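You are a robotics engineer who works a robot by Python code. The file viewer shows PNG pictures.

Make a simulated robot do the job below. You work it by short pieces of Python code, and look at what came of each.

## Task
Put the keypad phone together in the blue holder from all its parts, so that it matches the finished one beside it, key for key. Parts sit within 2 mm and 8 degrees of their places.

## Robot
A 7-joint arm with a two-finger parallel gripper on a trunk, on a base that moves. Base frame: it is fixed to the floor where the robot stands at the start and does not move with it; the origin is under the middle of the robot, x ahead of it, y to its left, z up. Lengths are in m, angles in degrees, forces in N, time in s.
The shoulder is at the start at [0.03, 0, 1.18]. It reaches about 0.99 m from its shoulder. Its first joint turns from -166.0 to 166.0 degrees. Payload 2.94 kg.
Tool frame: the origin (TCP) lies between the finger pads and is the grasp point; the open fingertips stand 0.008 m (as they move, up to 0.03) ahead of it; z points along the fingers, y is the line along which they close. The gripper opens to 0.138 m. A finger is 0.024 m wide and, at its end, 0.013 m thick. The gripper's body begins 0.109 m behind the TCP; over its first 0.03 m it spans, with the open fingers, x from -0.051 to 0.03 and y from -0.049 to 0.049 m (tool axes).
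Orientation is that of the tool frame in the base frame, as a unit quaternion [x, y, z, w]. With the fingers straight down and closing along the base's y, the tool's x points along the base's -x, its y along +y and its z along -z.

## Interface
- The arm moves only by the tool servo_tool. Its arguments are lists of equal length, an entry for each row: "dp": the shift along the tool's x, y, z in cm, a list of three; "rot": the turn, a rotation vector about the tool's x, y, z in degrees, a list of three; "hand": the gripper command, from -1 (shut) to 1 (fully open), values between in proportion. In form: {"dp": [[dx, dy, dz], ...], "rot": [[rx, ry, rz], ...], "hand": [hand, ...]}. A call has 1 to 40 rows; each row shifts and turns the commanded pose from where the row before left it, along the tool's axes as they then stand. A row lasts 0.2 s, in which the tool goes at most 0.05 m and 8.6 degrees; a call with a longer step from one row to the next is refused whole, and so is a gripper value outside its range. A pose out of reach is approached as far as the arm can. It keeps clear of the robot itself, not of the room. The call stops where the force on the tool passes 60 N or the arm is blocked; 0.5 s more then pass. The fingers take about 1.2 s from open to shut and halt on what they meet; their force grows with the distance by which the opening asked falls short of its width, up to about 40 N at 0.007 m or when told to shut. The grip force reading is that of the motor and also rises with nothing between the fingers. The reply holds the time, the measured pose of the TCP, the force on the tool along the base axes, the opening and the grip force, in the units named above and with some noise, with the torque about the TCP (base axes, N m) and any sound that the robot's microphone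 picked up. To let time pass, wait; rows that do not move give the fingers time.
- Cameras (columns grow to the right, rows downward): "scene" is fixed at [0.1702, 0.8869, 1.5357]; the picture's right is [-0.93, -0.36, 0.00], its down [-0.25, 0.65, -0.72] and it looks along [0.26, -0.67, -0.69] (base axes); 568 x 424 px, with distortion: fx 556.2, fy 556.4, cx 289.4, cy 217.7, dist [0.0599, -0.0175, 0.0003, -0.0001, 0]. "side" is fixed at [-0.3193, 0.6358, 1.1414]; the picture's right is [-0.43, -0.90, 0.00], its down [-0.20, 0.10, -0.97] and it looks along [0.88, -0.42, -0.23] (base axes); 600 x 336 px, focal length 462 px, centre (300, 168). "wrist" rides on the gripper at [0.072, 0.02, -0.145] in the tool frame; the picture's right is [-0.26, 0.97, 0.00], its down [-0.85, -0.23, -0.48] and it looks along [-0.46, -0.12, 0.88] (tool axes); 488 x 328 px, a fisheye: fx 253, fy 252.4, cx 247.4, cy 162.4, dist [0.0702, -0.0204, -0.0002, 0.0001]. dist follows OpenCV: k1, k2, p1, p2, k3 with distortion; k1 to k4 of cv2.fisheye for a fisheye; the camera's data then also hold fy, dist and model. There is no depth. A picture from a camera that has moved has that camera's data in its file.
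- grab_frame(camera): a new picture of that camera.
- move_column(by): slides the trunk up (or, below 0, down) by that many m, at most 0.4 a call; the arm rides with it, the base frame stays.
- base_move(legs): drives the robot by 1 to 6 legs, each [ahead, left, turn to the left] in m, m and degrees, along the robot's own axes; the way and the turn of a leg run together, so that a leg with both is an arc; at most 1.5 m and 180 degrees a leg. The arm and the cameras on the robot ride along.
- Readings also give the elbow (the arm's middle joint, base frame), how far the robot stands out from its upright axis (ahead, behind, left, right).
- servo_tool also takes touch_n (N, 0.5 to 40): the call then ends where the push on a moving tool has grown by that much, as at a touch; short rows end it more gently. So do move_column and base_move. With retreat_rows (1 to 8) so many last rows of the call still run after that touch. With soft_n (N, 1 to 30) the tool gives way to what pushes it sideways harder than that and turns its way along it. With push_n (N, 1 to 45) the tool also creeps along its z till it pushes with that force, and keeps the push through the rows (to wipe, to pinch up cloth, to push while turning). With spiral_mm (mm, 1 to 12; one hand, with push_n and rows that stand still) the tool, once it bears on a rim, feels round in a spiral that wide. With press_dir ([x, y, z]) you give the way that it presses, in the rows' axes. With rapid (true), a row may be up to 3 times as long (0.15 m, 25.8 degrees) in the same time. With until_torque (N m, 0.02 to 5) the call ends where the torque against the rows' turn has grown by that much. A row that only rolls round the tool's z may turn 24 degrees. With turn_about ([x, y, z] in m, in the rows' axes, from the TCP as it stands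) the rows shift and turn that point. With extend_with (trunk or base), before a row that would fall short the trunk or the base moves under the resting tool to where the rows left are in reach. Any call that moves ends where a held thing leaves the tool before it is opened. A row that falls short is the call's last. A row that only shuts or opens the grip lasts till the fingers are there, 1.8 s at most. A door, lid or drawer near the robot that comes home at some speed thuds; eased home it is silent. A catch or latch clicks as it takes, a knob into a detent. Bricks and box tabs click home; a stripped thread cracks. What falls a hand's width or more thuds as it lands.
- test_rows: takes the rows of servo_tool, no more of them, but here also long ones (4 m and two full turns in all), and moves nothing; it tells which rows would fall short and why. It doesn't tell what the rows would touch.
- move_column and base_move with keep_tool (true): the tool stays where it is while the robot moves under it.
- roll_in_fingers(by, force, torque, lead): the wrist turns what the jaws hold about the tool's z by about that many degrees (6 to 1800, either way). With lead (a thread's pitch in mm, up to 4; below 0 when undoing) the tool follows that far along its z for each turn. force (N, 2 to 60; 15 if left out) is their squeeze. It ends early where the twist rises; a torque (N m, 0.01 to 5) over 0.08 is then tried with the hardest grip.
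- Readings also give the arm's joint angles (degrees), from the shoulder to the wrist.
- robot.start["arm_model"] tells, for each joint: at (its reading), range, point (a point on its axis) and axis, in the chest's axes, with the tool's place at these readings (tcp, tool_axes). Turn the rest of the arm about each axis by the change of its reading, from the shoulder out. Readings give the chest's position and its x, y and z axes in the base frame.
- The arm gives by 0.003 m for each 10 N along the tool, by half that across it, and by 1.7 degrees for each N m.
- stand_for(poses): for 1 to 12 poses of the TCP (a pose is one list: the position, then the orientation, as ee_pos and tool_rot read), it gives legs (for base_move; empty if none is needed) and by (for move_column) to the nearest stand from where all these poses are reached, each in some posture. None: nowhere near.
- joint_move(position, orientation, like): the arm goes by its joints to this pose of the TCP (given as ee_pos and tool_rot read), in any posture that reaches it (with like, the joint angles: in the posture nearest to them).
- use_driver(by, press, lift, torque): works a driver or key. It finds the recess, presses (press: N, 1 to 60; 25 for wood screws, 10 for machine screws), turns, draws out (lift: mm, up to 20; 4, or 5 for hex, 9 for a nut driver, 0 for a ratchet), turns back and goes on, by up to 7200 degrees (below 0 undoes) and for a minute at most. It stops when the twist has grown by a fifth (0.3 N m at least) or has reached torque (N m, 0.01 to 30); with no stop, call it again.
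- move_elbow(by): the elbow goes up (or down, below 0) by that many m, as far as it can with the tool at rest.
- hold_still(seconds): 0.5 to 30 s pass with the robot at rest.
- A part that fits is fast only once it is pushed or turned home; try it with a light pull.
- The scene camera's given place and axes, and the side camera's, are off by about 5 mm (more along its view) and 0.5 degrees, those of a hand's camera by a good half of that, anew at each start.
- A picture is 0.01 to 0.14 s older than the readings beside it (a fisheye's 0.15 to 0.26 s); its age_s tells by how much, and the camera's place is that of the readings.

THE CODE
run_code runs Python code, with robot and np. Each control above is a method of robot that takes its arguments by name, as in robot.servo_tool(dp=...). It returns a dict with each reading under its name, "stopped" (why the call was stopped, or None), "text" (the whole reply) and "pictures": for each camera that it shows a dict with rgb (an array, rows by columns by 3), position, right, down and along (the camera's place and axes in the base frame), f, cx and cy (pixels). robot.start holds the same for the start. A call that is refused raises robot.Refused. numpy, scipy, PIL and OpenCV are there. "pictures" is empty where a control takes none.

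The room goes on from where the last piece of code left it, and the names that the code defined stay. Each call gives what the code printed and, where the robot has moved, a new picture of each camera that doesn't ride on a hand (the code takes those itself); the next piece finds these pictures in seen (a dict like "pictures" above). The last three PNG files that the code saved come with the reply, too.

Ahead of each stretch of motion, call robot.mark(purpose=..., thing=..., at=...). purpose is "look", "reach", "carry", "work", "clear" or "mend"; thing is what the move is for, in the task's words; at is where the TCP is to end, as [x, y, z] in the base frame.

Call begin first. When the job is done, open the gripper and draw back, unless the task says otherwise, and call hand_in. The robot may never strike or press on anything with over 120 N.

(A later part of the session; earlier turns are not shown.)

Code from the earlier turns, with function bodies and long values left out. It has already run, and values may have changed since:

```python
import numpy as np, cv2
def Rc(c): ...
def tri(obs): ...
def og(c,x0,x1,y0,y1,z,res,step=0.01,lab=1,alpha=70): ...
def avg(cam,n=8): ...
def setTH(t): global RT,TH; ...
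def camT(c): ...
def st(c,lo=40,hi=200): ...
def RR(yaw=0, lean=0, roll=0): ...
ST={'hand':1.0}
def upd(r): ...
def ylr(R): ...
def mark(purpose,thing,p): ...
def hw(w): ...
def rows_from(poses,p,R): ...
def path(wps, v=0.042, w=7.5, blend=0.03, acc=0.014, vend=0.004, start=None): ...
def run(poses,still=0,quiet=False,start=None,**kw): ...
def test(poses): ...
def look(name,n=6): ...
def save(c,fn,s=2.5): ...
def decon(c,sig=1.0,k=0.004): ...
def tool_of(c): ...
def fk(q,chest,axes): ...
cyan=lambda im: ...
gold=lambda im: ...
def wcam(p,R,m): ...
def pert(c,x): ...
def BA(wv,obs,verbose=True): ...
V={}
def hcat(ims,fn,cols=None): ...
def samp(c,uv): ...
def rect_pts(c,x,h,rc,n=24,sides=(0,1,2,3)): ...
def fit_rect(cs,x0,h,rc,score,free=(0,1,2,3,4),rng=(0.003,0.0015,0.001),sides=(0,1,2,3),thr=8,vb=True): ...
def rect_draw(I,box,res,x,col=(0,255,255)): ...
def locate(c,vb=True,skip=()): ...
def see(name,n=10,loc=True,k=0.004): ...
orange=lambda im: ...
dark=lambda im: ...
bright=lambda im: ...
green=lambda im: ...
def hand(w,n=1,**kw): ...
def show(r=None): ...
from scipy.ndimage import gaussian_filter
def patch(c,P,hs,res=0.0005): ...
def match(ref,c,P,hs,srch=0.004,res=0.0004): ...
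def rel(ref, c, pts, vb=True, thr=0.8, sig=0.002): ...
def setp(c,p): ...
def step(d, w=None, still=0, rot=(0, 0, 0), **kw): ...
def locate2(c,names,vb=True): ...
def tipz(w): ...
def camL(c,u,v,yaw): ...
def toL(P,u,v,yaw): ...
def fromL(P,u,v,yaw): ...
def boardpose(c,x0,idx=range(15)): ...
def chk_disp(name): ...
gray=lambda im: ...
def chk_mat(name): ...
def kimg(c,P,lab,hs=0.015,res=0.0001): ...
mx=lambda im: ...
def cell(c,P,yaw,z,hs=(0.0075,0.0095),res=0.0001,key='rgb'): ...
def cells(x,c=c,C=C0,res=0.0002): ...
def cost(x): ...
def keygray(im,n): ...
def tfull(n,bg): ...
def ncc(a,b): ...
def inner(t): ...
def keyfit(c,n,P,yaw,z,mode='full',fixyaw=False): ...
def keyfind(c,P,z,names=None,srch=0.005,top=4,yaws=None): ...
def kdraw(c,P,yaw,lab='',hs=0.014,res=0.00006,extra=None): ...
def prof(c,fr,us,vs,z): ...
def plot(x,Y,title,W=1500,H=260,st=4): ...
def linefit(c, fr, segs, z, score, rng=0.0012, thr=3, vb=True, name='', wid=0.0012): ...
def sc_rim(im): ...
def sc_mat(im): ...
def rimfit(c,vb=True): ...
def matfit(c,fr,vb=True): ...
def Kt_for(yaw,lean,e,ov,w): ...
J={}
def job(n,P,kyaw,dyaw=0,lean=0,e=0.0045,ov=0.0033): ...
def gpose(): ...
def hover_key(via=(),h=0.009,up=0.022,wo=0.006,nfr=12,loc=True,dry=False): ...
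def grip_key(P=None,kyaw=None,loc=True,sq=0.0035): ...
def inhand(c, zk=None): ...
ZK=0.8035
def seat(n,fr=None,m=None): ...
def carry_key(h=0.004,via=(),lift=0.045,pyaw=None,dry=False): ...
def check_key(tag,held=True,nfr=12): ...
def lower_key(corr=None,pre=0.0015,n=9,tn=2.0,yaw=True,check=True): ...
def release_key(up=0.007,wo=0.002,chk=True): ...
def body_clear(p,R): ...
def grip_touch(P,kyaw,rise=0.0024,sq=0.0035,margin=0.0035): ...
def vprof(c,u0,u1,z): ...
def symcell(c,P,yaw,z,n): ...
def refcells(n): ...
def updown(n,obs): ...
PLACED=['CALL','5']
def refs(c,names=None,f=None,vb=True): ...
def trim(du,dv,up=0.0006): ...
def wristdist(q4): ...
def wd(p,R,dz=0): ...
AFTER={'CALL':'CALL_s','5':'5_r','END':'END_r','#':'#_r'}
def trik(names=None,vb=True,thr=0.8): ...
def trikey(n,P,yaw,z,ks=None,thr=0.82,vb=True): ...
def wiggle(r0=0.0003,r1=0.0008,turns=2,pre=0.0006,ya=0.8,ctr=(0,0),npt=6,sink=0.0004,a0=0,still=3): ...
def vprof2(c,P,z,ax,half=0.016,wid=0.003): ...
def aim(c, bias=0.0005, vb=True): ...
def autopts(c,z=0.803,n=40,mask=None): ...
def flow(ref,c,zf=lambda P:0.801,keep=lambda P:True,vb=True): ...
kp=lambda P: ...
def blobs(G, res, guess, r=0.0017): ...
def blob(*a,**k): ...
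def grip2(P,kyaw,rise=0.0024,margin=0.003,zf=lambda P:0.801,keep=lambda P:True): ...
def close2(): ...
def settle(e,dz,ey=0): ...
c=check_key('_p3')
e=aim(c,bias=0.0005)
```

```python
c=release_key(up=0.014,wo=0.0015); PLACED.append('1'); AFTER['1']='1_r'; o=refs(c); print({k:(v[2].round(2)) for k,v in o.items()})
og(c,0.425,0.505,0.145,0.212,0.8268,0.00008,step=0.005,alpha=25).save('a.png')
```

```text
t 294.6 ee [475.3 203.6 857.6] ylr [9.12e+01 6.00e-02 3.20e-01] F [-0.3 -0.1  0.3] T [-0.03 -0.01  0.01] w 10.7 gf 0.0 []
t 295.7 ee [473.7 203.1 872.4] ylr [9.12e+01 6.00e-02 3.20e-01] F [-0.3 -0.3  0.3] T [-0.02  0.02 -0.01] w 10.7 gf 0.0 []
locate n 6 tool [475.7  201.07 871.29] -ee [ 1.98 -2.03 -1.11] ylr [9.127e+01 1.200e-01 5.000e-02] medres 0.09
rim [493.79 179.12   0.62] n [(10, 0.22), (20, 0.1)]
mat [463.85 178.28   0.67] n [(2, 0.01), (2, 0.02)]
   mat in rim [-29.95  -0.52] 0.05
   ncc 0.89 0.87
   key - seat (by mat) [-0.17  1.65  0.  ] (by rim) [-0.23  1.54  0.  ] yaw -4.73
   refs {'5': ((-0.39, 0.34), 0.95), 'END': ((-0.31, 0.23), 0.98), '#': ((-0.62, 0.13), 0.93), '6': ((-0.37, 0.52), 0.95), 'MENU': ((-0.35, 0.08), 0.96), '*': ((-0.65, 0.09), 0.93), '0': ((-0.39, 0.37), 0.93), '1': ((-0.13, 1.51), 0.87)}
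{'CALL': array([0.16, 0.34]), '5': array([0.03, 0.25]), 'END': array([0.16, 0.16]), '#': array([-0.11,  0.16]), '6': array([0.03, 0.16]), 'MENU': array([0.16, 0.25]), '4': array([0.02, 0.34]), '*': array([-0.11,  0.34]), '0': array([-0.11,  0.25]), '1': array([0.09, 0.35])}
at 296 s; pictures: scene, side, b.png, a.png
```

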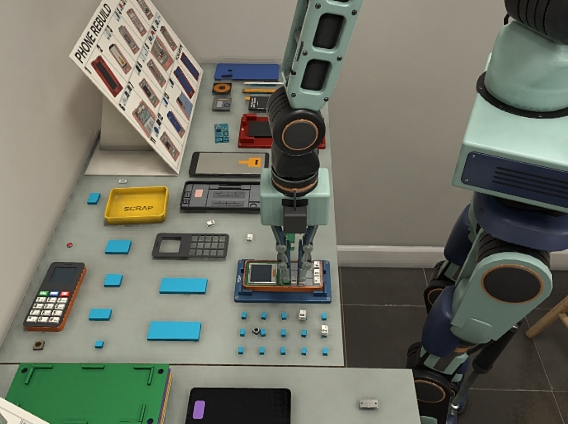

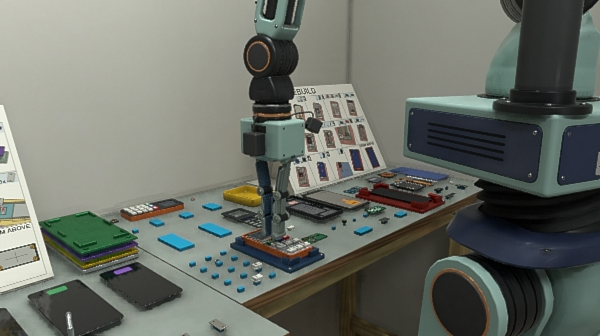

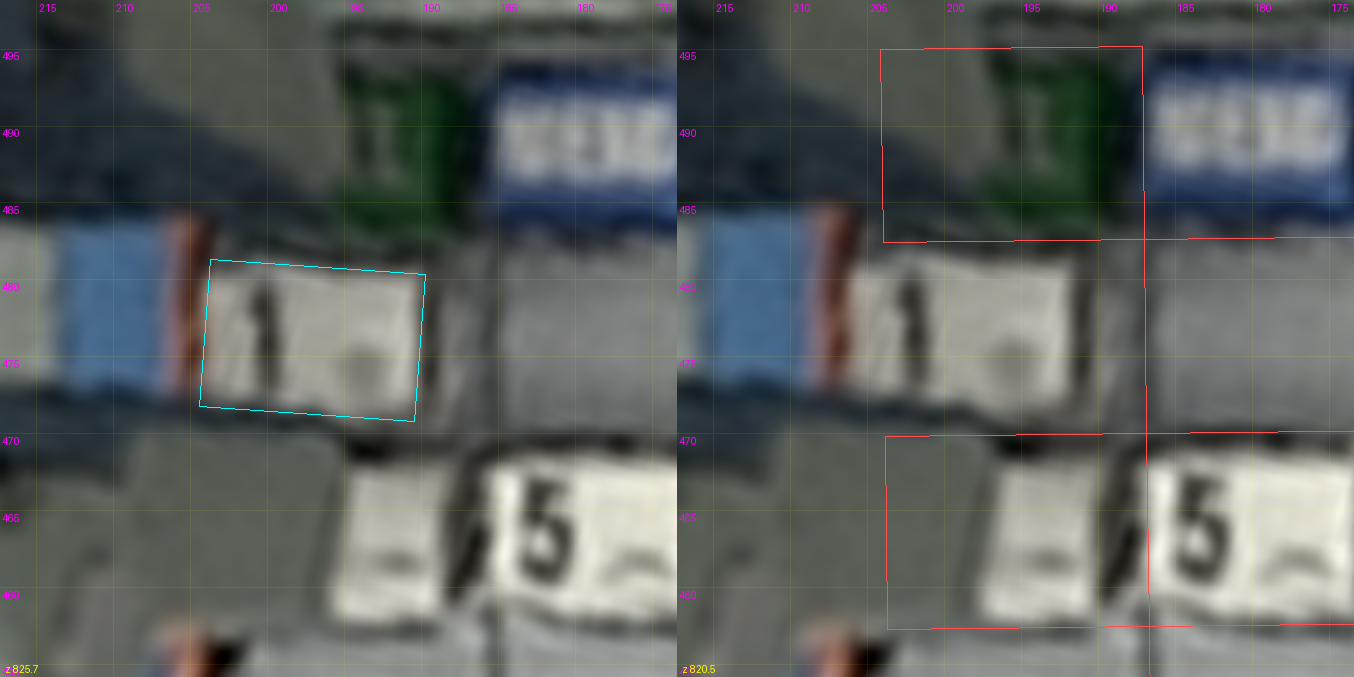

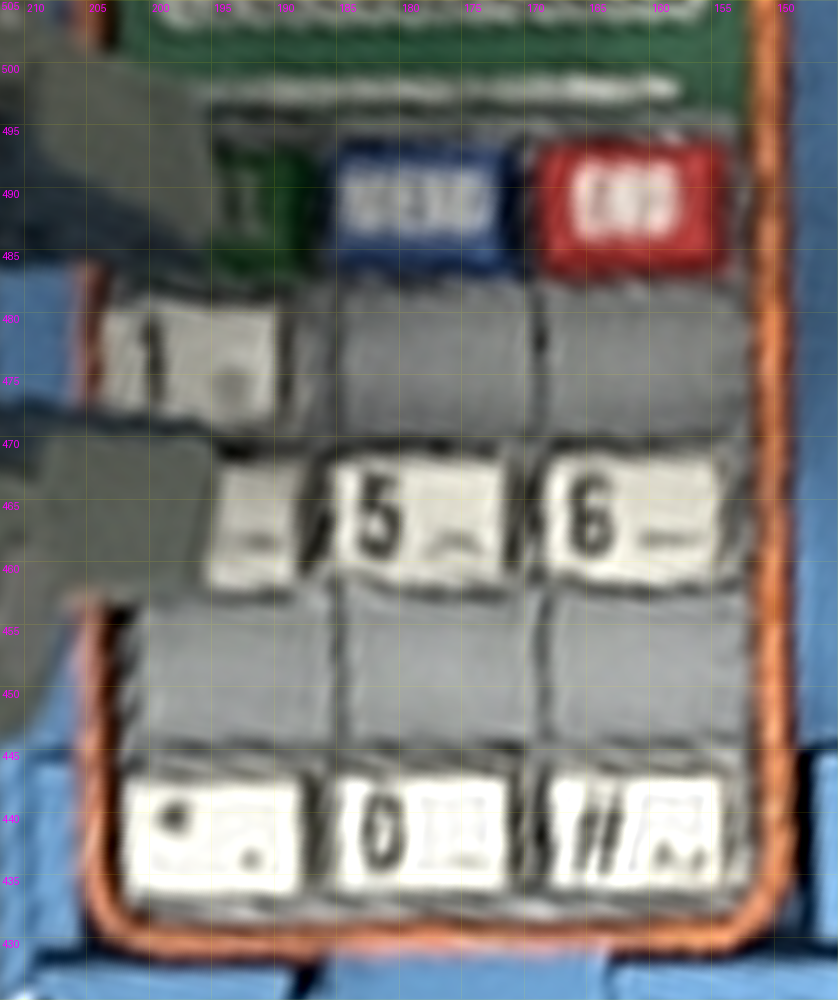

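```python
f=rimfit(c,False); S,y=seat('1',f); S=S+[-0.0004,0,0]
R=RR(90.6,0); wz=0.001
p1=np.array([S[0],S[1]+0.007+0.0035+0.012,0.8235+tipz(wz)])
mark('mend','key 1',p1-[0,0.004,0])
p=ST['p'].copy()
ps=[(p+(p1-p)*[.5,.5,.1],R,hw(0.005)),(p+(p1-p)*[.9,.9,.35],R,hw(wz)),(p+(p1-p)*[1,1,.7],R,hw(wz)),(p1+[0,0,0.001],R,hw(wz))]
run(ps,still=3)
c=see('1_m',10); print('tips',(c['tp'][2]-tipz(c['w']))*1000,'back face v',(c['tp'][1]-0.012)*1000,'cap edge',(S[1]+0.007)*1000); refs(c)
og(c,0.45,0.505,0.17,0.23,0.8268,0.00008,step=0.005,alpha=25).save('a.png')
```

```text
t 297.2 ee [474.7 221.1 854. ] ylr [9.028e+01 3.000e-02 1.600e-01] F [0.3 0.1 0.2] T [-0.01  0.    0.  ] w 0.0 gf 32.3 []
locate n 7 tool [475.93 218.63 852.53] -ee [ 1.18 -2.44 -1.47] ylr [9.022e+01 1.100e-01 9.000e-02] medres 0.07
tips 823.8099378022514 back face v 206.6261163230845 cap edge 202.53512521275871
   refs {'CALL': ((-0.52, -0.33), 0.91), '5': ((-0.59, 0.04), 0.93), 'END': ((-0.61, -0.01), 0.95), '#': ((-0.76, -0.1), 0.89), '6': ((-0.6, 0.32), 0.94), 'MENU': ((-0.62, -0.06), 0.96), '4': ((-0.6, -0.18), 0.94), '*': ((-0.8, -0.18), 0.92), '0': ((-0.59, 0.14), 0.9), '1': ((-0.63, 1.19), 0.92)}
at 297 s; pictures: scene, side, a.png
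```

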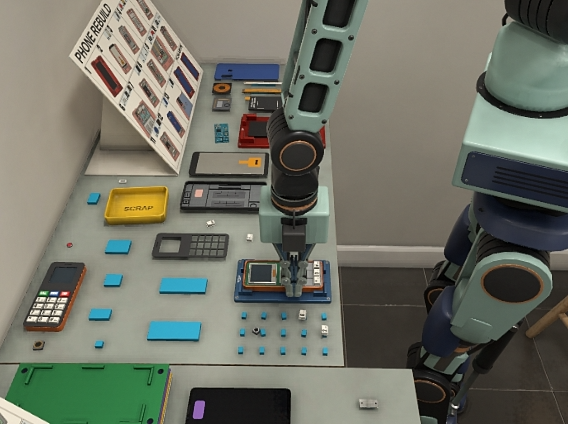

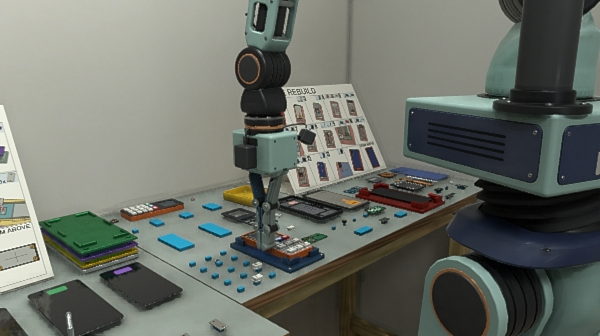

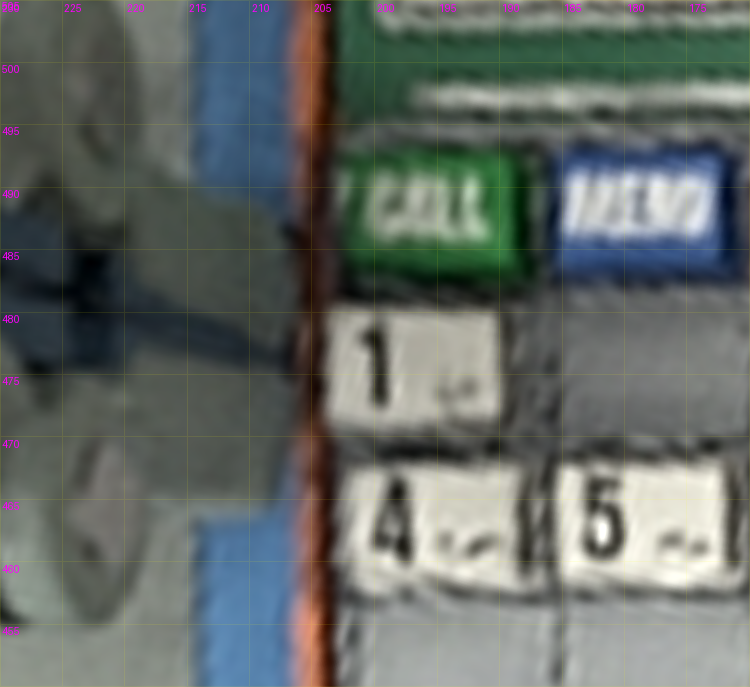

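```python
step([[0,-0.0007,-0.0001]]*2+[[0,-0.0006,0]]*8,touch_n=1.5)
c=see('1_m2',10); print('tips',(c['tp'][2]-tipz(c['w']))*1000,'back face v',(c['tp'][1]-0.012)*1000); refs(c)
og(c,0.45,0.505,0.17,0.23,0.8268,0.00008,step=0.005,alpha=25).save('a.png')
```

```text
t 299.4 ee [474.2 215.2 853.3] ylr [90.28  0.19  0.13] F [-1.5  0.1  0.4] T [ 0.05 -0.05  0.02] w 0.0 gf 33.5 []
locate n 7 tool [475.95 213.42 852.67] -ee [ 1.79 -1.78 -0.63] ylr [9.034e+01 2.200e-01 6.000e-02] medres 0.05
tips 823.9513351061162 back face v 201.421926254051
   refs {'CALL': ((-0.31, -0.78), 0.86), '5': ((-0.55, -0.08), 0.92), 'END': ((-0.49, -0.17), 0.96), '#': ((-0.65, -0.2), 0.94), '6': ((-0.58, 0.19), 0.92), 'MENU': ((-0.51, -0.14), 0.97), '4': ((-0.53, -0.53), 0.95), '*': ((-0.72, -0.23), 0.93), '0': ((-0.49, 0.06), 0.9), '1': ((-0.51, -0.47), 0.86)}
at 300 s; pictures: scene, side, a.png
```

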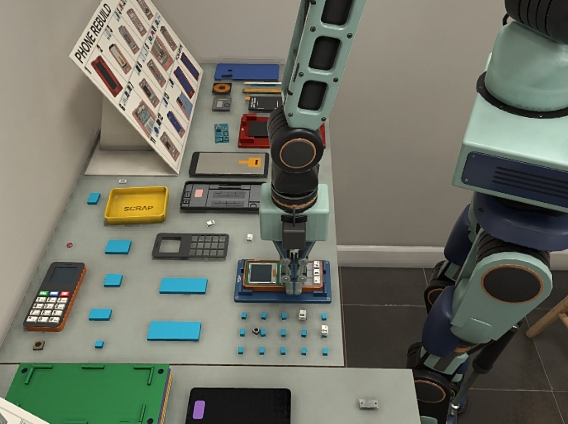

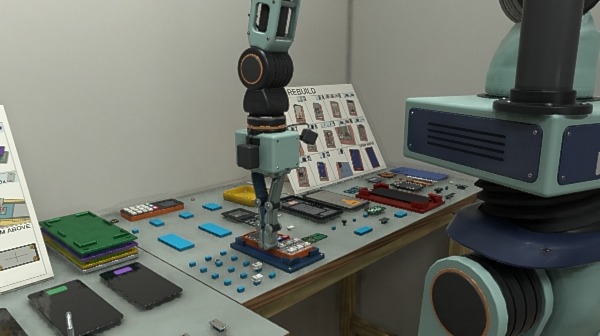

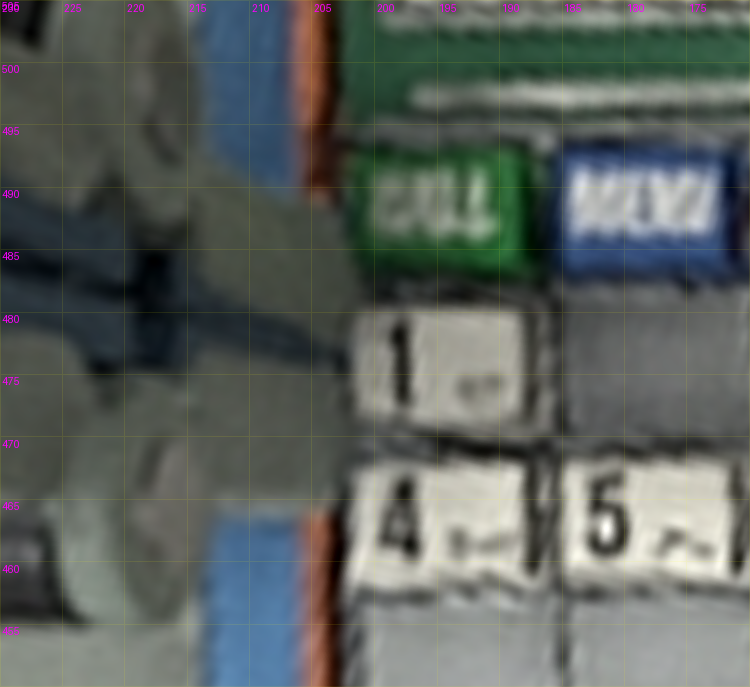

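```python
AFTER['1']='1_m2'
job('8',(0.46146,0.25239,0.81066),-6,dyaw=0,lean=18,e=0.0045,ov=0.0055)
g,R=gpose(); p=ST['p'].copy()
wps=[(p+[0,0.003,0.003],),(p+[0,0.008,0.022],RR(75,3),hw(0.005)),(g+[0,0,0.032],R,hw(0.020)),(g+[0,0,0.010],)]
ps=path(wps,blend=0.012); print(len(ps),test(ps))
mark('reach','key 8',g); run(ps,still=3); c=see('8_h',12)
Q,y,s=keyfit(c,'8',J['P'],-6,0.81066); Q2,_,s2=keyfit(c,'8',Q,y,0.81066,'inner',True); print(Q*1000,Q2*1000,y,s,s2)
refs(c); kdraw(c,Q2,y).save('b.png'); save(c,'a.png')
```

```text
17 every row is in reach
t 303.6 ee [456.6 253.3 848.1] ylr [-5.94 18.18 -0.22] F [0.1 0.3 0.1] T [-0.01 -0.03  0.02] w 19.9 gf 0.0 []
locate n 7 tool [457.26 252.54 846.46] -ee [ 0.62 -0.76 -1.64] ylr [-5.95 18.2  -0.19] medres 0.05
[460.65413211 252.61259969 810.66      ] [461.48493314 252.41581359 810.66      ] -7.562667252604146 0.6562706515777114 0.9078237414360046
   refs {'CALL': ((-1.99, -3.72), 0.71), '5': ((0.67, -1.18), 0.88), 'END': ((0.46, -1.3), 0.94), '#': ((0.38, -1.42), 0.93), '6': ((0.51, -1.16), 0.88), 'MENU': ((-0.02, -2.17), 0.78), '4': ((0.66, -1.49), 0.95), '*': ((0.52, -1.23), 0.95), '0': ((0.7, -1.12), 0.93), '1': ((0.58, -1.58), 0.91)}
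at 304 s; pictures: scene, side, b.png, a.png
```

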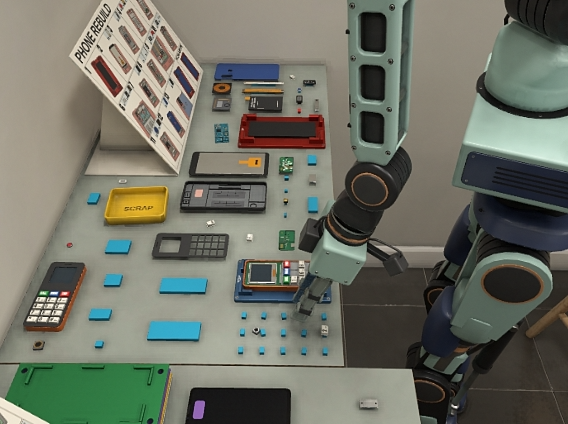

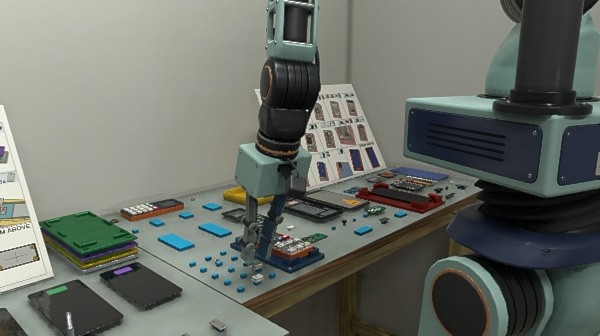

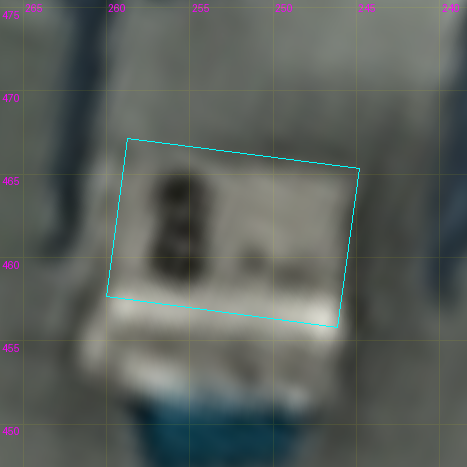

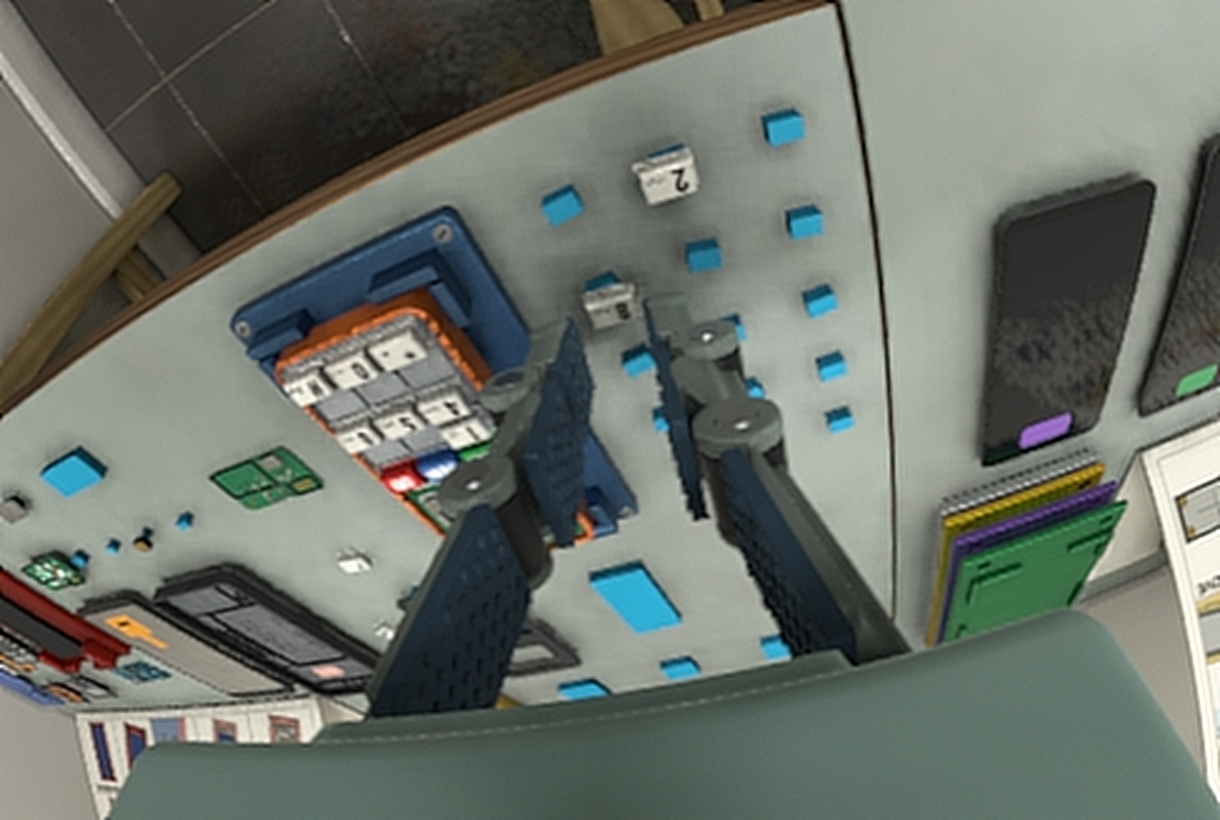

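```python
Z8=0.81066
g,R=gpose(); d=g-ST['p']; print(d*1000)
step([[d[0]*.6,d[1]*.6,d[2]*.3],[d[0]*.4,d[1]*.4,d[2]*.4],[0,0,d[2]*.3]],still=3)
c=see('8_t',8); ovl=Z8-(c['tp']+c['tR']@[0.012,0,tipz(0.014)])[2]; print('overlap',ovl*1000,(c['tp']-g)*1000)
if 0.0047<ovl<0.0068:
    hand(J['w']-0.0035); step([0,0,0],still=1); c=see('8_g',12); K,Q,yaw=inhand(c,Z8); kdraw(c,Q,yaw).save('a.png')
```

```text
[ 1.82980809  0.09795825 -8.99447434]
t 304.9 ee [459.2 252.5 839.6] ylr [-5.95 18.06 -0.21] F [-0.2 -0.1 -0.2] T [ 0.01 -0.    0.01] w 19.9 gf 0.0 []
locate n 7 tool [458.84 252.45 837.62] -ee [-0.41 -0.1  -1.98] ylr [-5.87 18.11 -0.32] medres 0.11
overlap 5.358254706113064 [-0.25180106 -0.18880952  0.1453489 ]
t 305.7 ee [459.2 252.5 839.7] ylr [-5.95 18.06 -0.21] F [-0.1 -0.   0.1] T [ 0.03 -0.01  0.01] w 14.0 gf 16.7 []
t 306.2 ee [459.2 252.5 839.7] ylr [-5.95 18.06 -0.21] F [-0.4  0.4  0.4] T [-0.04  0.01  0.02] w 14.0 gf 17.2 []
locate n 6 tool [458.78 252.45 837.69] -ee [-0.43 -0.   -2.01] ylr [-5.87 18.11 -0.32] medres 0.06
in hand [ 5.22 -0.16 26.74] planned [ 6.02  0.   26.23] full-fit d [-1.11  0.05] dyaw -3.6 ncc 0.51 0.85
at 306 s; pictures: scene, side, a.png
```

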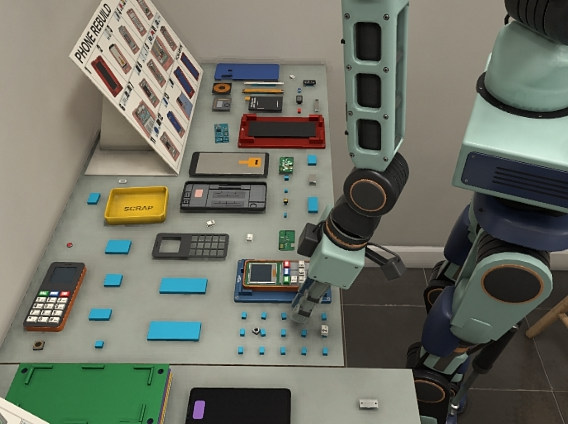

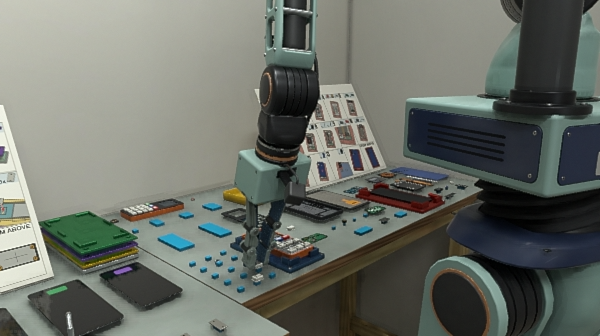

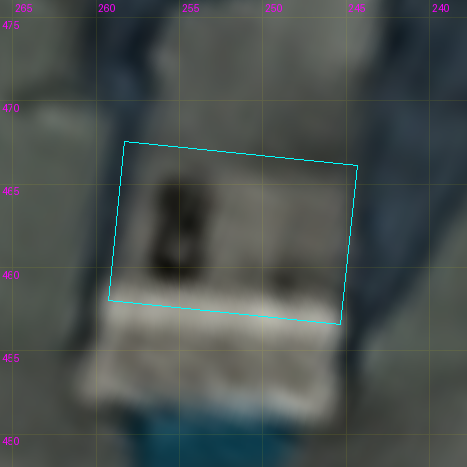

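```python
P8=np.array([0.46148,0.25242,Z8])
ims=[kdraw(V[k],P8,-6,k) for k in ['8_h','8_t','8_g']]
hcat(ims,'a.png')
for k in ['8_h','8_t','8_g']:
    G=cell(V[k],P8,-6,Z8,hs=(0.013,0.008),res=0.0001).mean(2); t=(129.5-np.arange(G.shape[0]))*0.1
    pr=gaussian_filter(G[:,85:130].mean(1),2); d=np.gradient(pr)
    ex=[(round(t[i],1),round(d[i],1)) for i in range(2,len(d)-2) if abs(d[i])>0.8 and abs(d[i])>=abs(d[i-1]) and abs(d[i])>abs(d[i+1])]
    print(k,ex); print('   ',keyfit(V[k],'8',P8,-6,Z8,'inner',True)[0]*1000)
```

```text
8_h [(np.float64(10.0), np.float32(-1.1)), (np.float64(6.2), np.float32(-1.2)), (np.float64(4.2), np.float32(3.8)), (np.float64(-1.2), np.float32(-2.7)), (np.float64(-3.4), np.float32(4.8)), (np.float64(-5.6), np.float32(-3.9)), (np.float64(-8.6), np.float32(2.0)), (np.float64(-10.2), np.float32(-4.9))]
    [461.50242554 252.40554308 810.66      ]
8_t [(np.float64(4.0), np.float32(2.0)), (np.float64(-1.0), np.float32(-1.8)), (np.float64(-3.4), np.float32(6.2)), (np.float64(-5.9), np.float32(-4.6)), (np.float64(-8.0), np.float32(4.4)), (np.float64(-10.0), np.float32(-5.7))]
    [461.71392022 252.36756055 810.66      ]
8_g [(np.float64(4.2), np.float32(2.3)), (np.float64(-1.0), np.float32(-1.6)), (np.float64(-3.2), np.float32(6.3)), (np.float64(-5.1), np.float32(-4.0)), (np.float64(-8.4), np.float32(2.9)), (np.float64(-10.2), np.float32(-5.2))]
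    [462.0908058  251.81038898 810.66      ]
at 306 s; pictures: a.png
```

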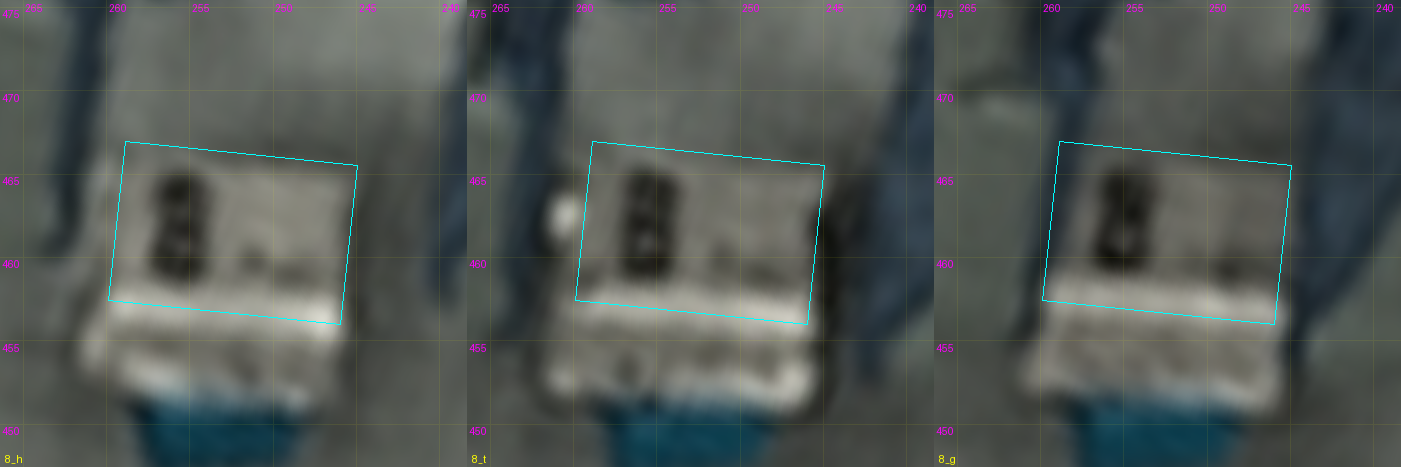

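```python
J['Kt']=K*np.array([1,0,1])
c=carry_key(h=0.008,lift=0.036)
e=aim(c,bias=0.00055); o=refs(c); save(c,'a.png')
```

```text
t 308.1 ee [446.8 180.3 863.5] ylr [ 0.36 18.15  0.07] F [ 0.1 -0.1  0. ] T [0.01 0.03 0.01] w 14.0 gf 16.0 []
locate n 13 tool [447.25 178.16 861.98] -ee [ 0.48 -2.1  -1.52] ylr [ 0.35 18.07  0.03] medres 0.09
rim [4.9321e+02 1.7881e+02 4.6000e-01] n [(6, 0.03), (9, 0.1)]
mat [463.42 177.22   0.47] n [(1, 0.0), (0, None)]
   mat in rim [-29.8   -1.34] 0.01
in hand [ 5.07 -0.1  26.78] planned [ 5.22 -0.   26.74] full-fit d [-1.4  -0.16] dyaw -3.0 ncc 0.42 0.86
   key - seat (by mat) [-0.11  0.98  9.24] (by rim) [0.   0.04 9.24] yaw -0.12
in hand [ 5.07 -0.1  26.78] planned [ 5.22 -0.   26.74] full-fit d [-1.4  -0.16] dyaw -3.0 ncc 0.42 0.86
   AIM refs 3 mat [-0.08 -0.2 ] rot 0.07 | key - pocket [-0.36  0.38] height 8.67 yaw -0.19
   refs {'#': ((0.66, -0.54), 0.91), '*': ((0.49, -0.39), 0.86), '0': ((0.87, -0.17), 0.92)}
at 308 s; pictures: scene, side, b.png, a.png
```

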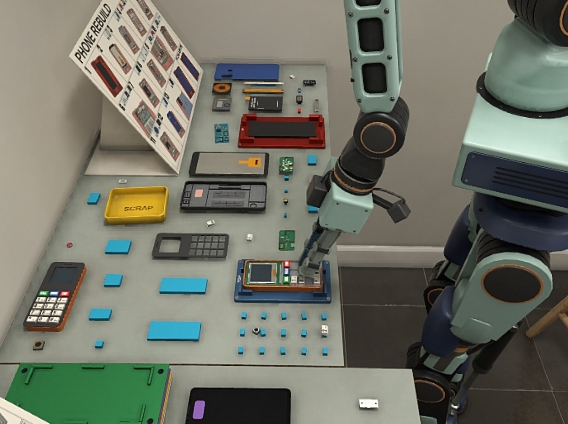

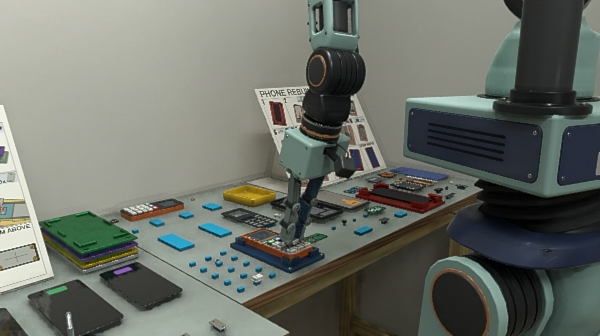

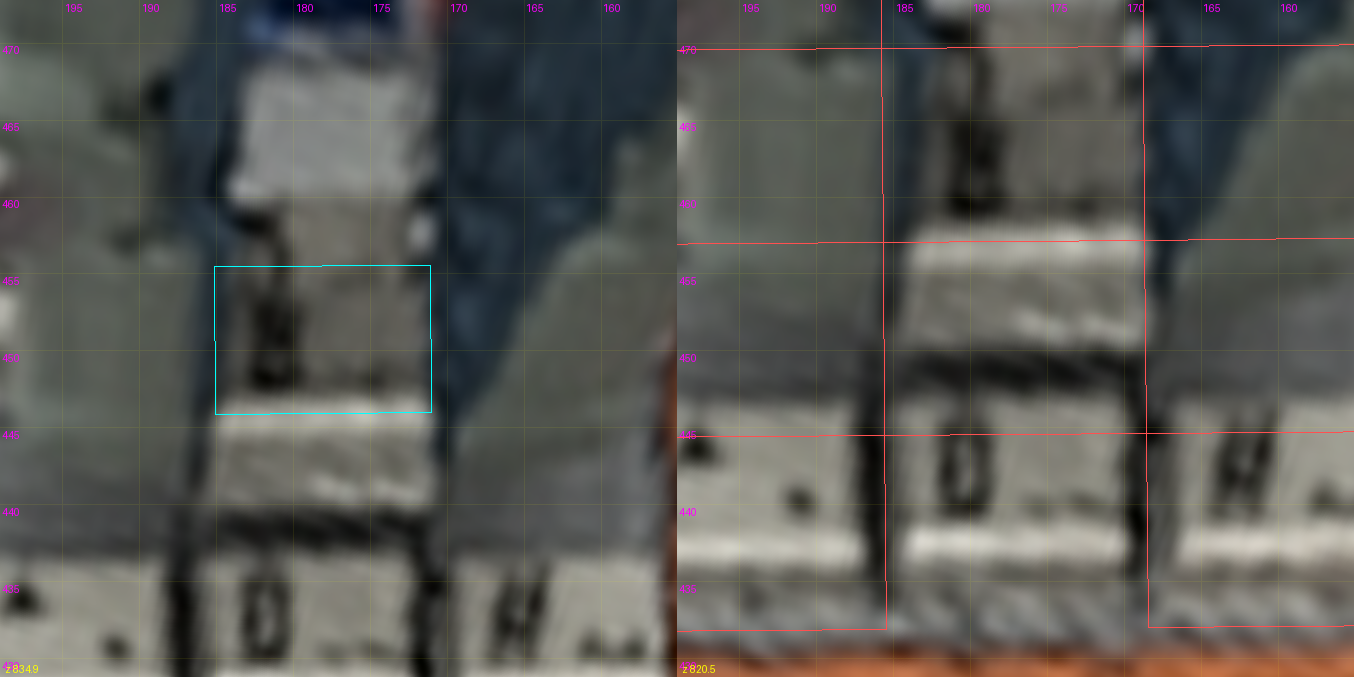

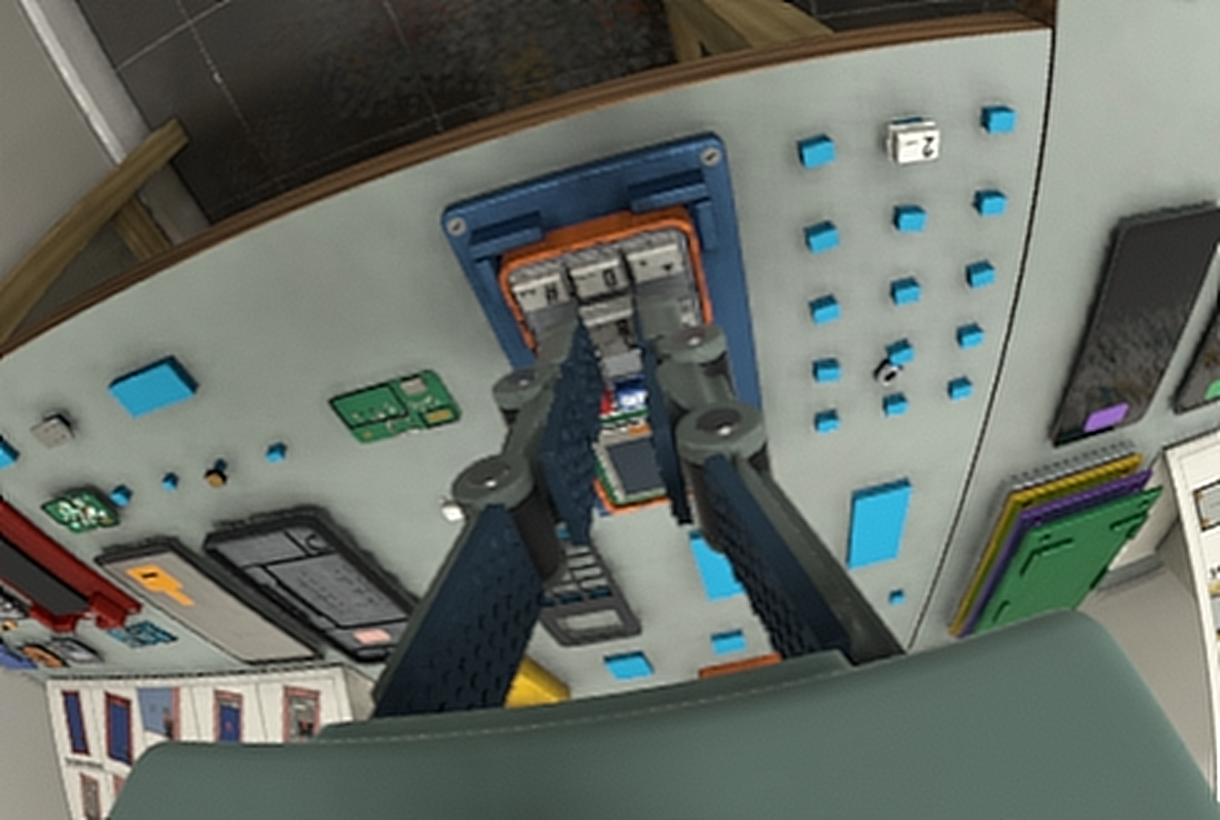

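```python
settle([-0.00045,0.00038],-0.0052)
c=check_key('_p2'); e=aim(c,bias=0.00055)
```

```text
t 309.4 ee [449.3 179.5 856.5] ylr [ 0.36 18.15  0.07] F [-0.1 -0.6 -0.1] T [-0.02  0.02 -0.03] w 14.0 gf 16.6 []
locate n 13 tool [448.44 177.44 856.16] -ee [-0.83 -2.11 -0.34] ylr [ 0.32 18.01  0.06] medres 0.06
rim [493.33 178.81   0.54] n [(5, 0.05), (9, 0.17)]
mat [463.43 178.13   0.54] n [(0, None), (0, None)]
   mat in rim [-29.9  -0.4] 0.0
in hand [ 5.35 -0.15 26.69] planned [ 5.22 -0.   26.74] full-fit d [-1.24 -0.05] dyaw -1.8 ncc 0.57 0.82
   key - seat (by mat) [ 0.76 -0.69  3.42] (by rim) [ 0.76 -0.69  3.42] yaw -0.21
in hand [ 5.35 -0.15 26.69] planned [ 5.22 -0.   26.74] full-fit d [-1.24 -0.05] dyaw -1.8 ncc 0.57 0.82
   AIM refs 2 mat [-0.06 -0.05] rot 0.00 | key - pocket [ 0.37 -0.47] height 2.85 yaw -0.22
at 309 s; pictures: scene, side, b.png
```

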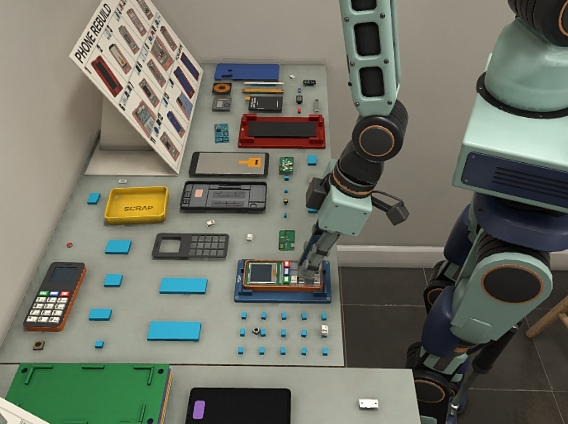

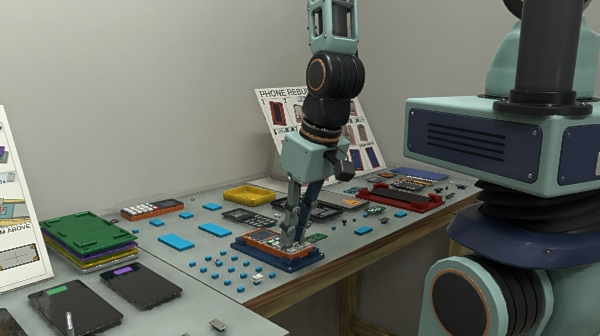

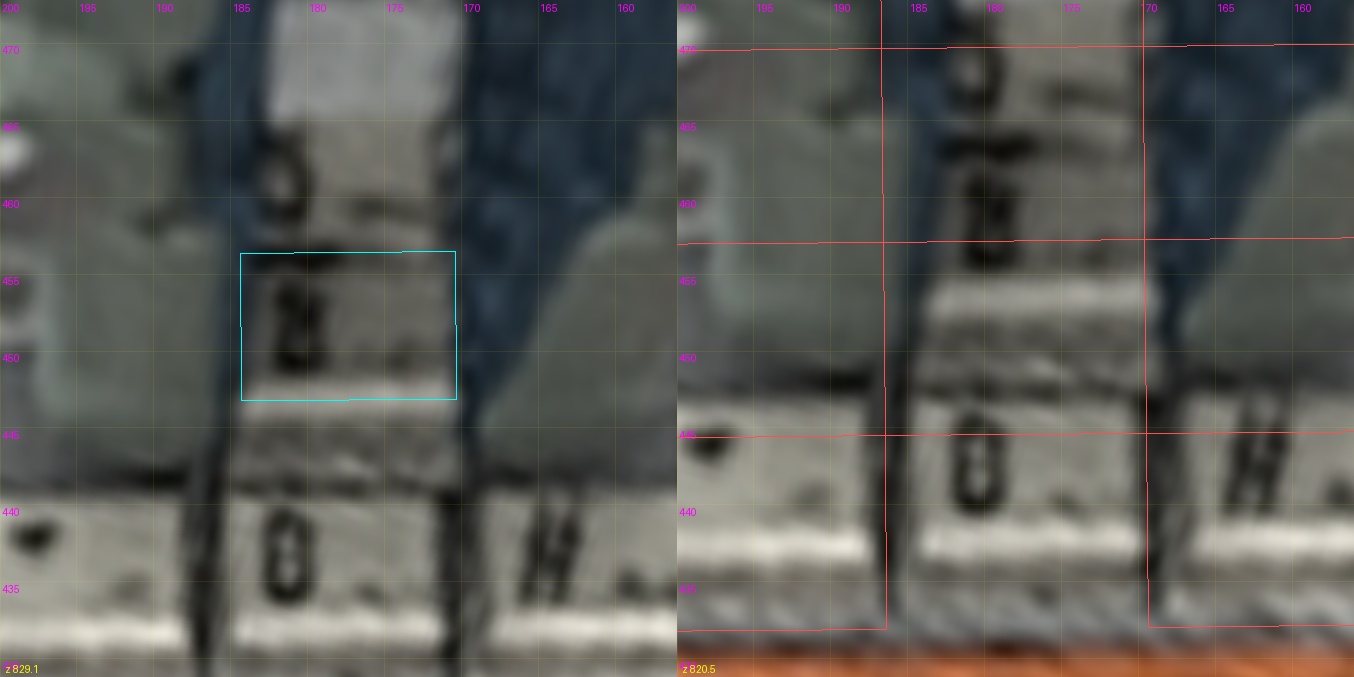

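```python
step([[-0.0005,0.00035,-0.0005]]+[[0,0,-0.0007]]*6,touch_n=1.8)
c=check_key('_d'); e=aim(c,bias=0.00055); refs(c)
```

```text
t 311.0 ee [448.9 178.6 855.1] ylr [ 0.36 18.15  0.07] F [-0.4 -0.4  1.1] T [-0.01  0.01  0.01] w 14.0 gf 15.8 ['stopped in row 5: the force on the tool changed by as much as was asked; the commanded pose now lies on the ro']
locate n 13 tool [448.09 178.41 854.36] -ee [-0.83 -0.2  -0.74] ylr [ 0.28 18.09  0.03] medres 0.07
rim [4.9319e+02 1.7888e+02 4.8000e-01] n [(5, 0.15), (8, 0.03)]
mat [463.3  177.44   0.48] n [(0, None), (0, None)]
   mat in rim [-29.9  -1.2] 0.01
in hand [ 5.36 -0.16 26.69] planned [ 5.22 -0.   26.74] full-fit d [-1.1  -0.06] dyaw -2.5 ncc 0.66 0.87
   key - seat (by mat) [0.56 0.95 1.62] (by rim) [0.57 0.15 1.62] yaw -0.20
in hand [ 5.36 -0.16 26.69] planned [ 5.22 -0.   26.74] full-fit d [-1.1  -0.06] dyaw -2.5 ncc 0.66 0.87
   AIM refs 3 mat [-0.3  -0.11] rot 0.07 | key - pocket [0.43 0.44] height 1.05 yaw -0.26
   refs {'5': ((0.26, -0.28), 0.71), '#': ((0.45, -0.37), 0.89), '*': ((0.29, -0.39), 0.86), '0': ((0.74, -0.1), 0.89)}
at 311 s; pictures: scene, side, b.png
```

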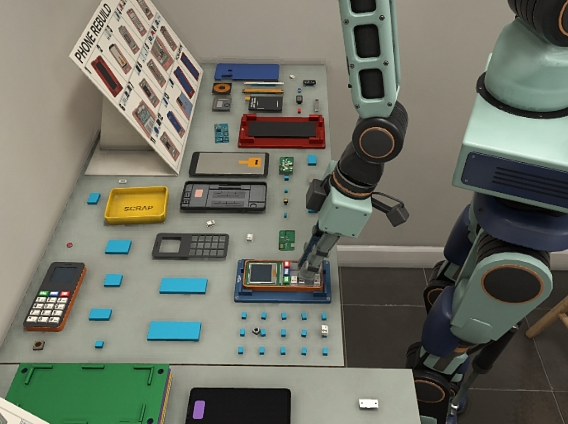

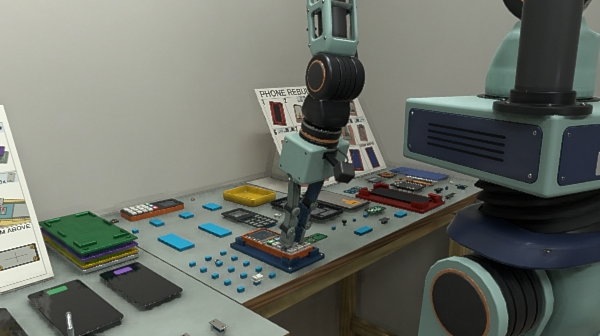

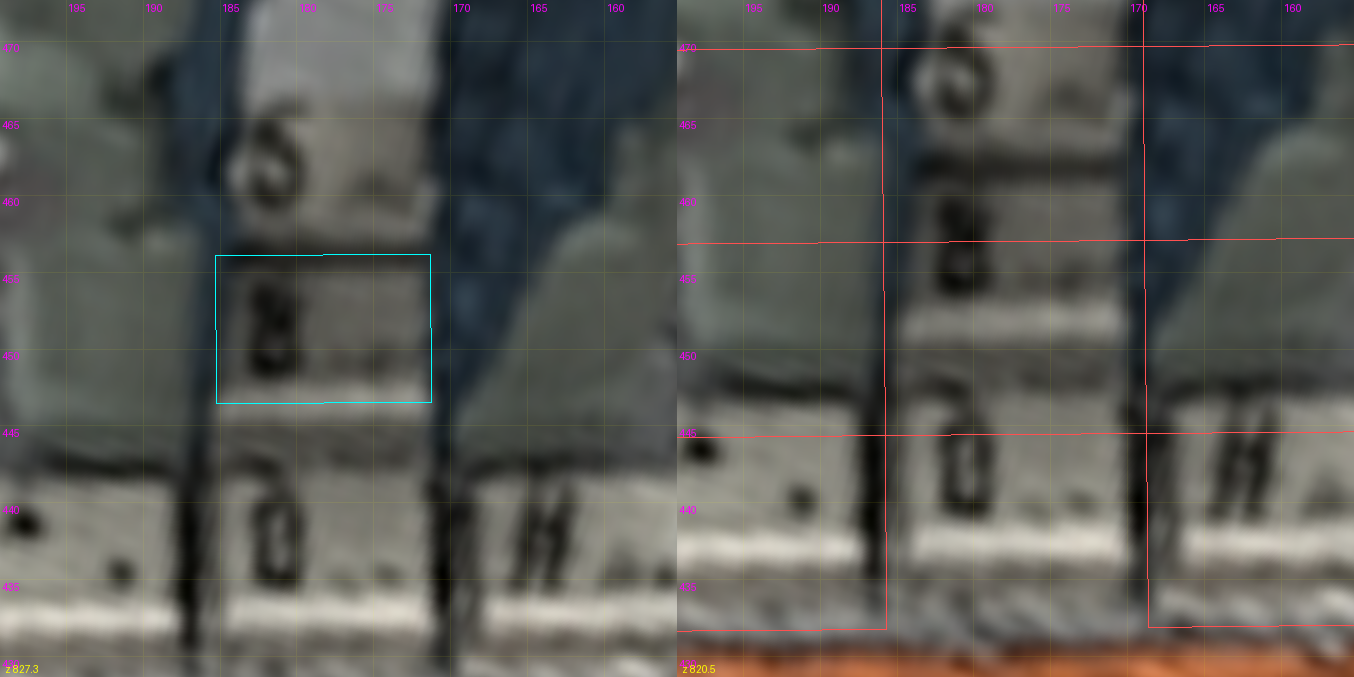

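```python
mark('clear','key 8',ST['p']+[0,0,0.02])
hand(J['w']+0.001); PLACED.append('8')
job('7',(0.559,0.0782,ZK),-4.5,dyaw=0,lean=18,e=0.0045,ov=0.0044)
g,R=gpose(); print(g,body_clear(g,R))
c=hover_key(up=0.02,h=0.010,loc=False,via=[((0.505,0.125,0.878),)])
r_=keyfind(c,J['P'],ZK,srch=0.005,top=2)
hcat([kimg(c,J['P'],'7',0.032,0.0001)],'b.png'); save(c,'a.png')
```

```text
t 311.8 ee [449.2 179.6 856.8] ylr [ 0.36 18.15  0.07] F [-0.1 -0.1  0.1] T [0.03 0.02 0.  ] w 15.2 gf 0.0 []
[0.55662669 0.07838678 0.83141012] body max u 575 min v 28 min z 926
t 314.1 ee [554.9  78.2 840.2] ylr [-4.33 17.66 -0.05] F [-0.  -0.1  0.2] T [ 0.02 -0.03 -0.03] w 19.5 gf 0.0 []
chain [556.6  78.4 841.4]
    7 [558.58  79.24 803.5 ] yaw -6.1 ncc 0.786 0.901 inner d [ 0.65 -0.25]
    2 [558.76  79.31 803.5 ] yaw -7.8 ncc 0.736 0.836 inner d [ 0.69 -0.2 ]
at 314 s; pictures: scene, side, b.png, a.png
```

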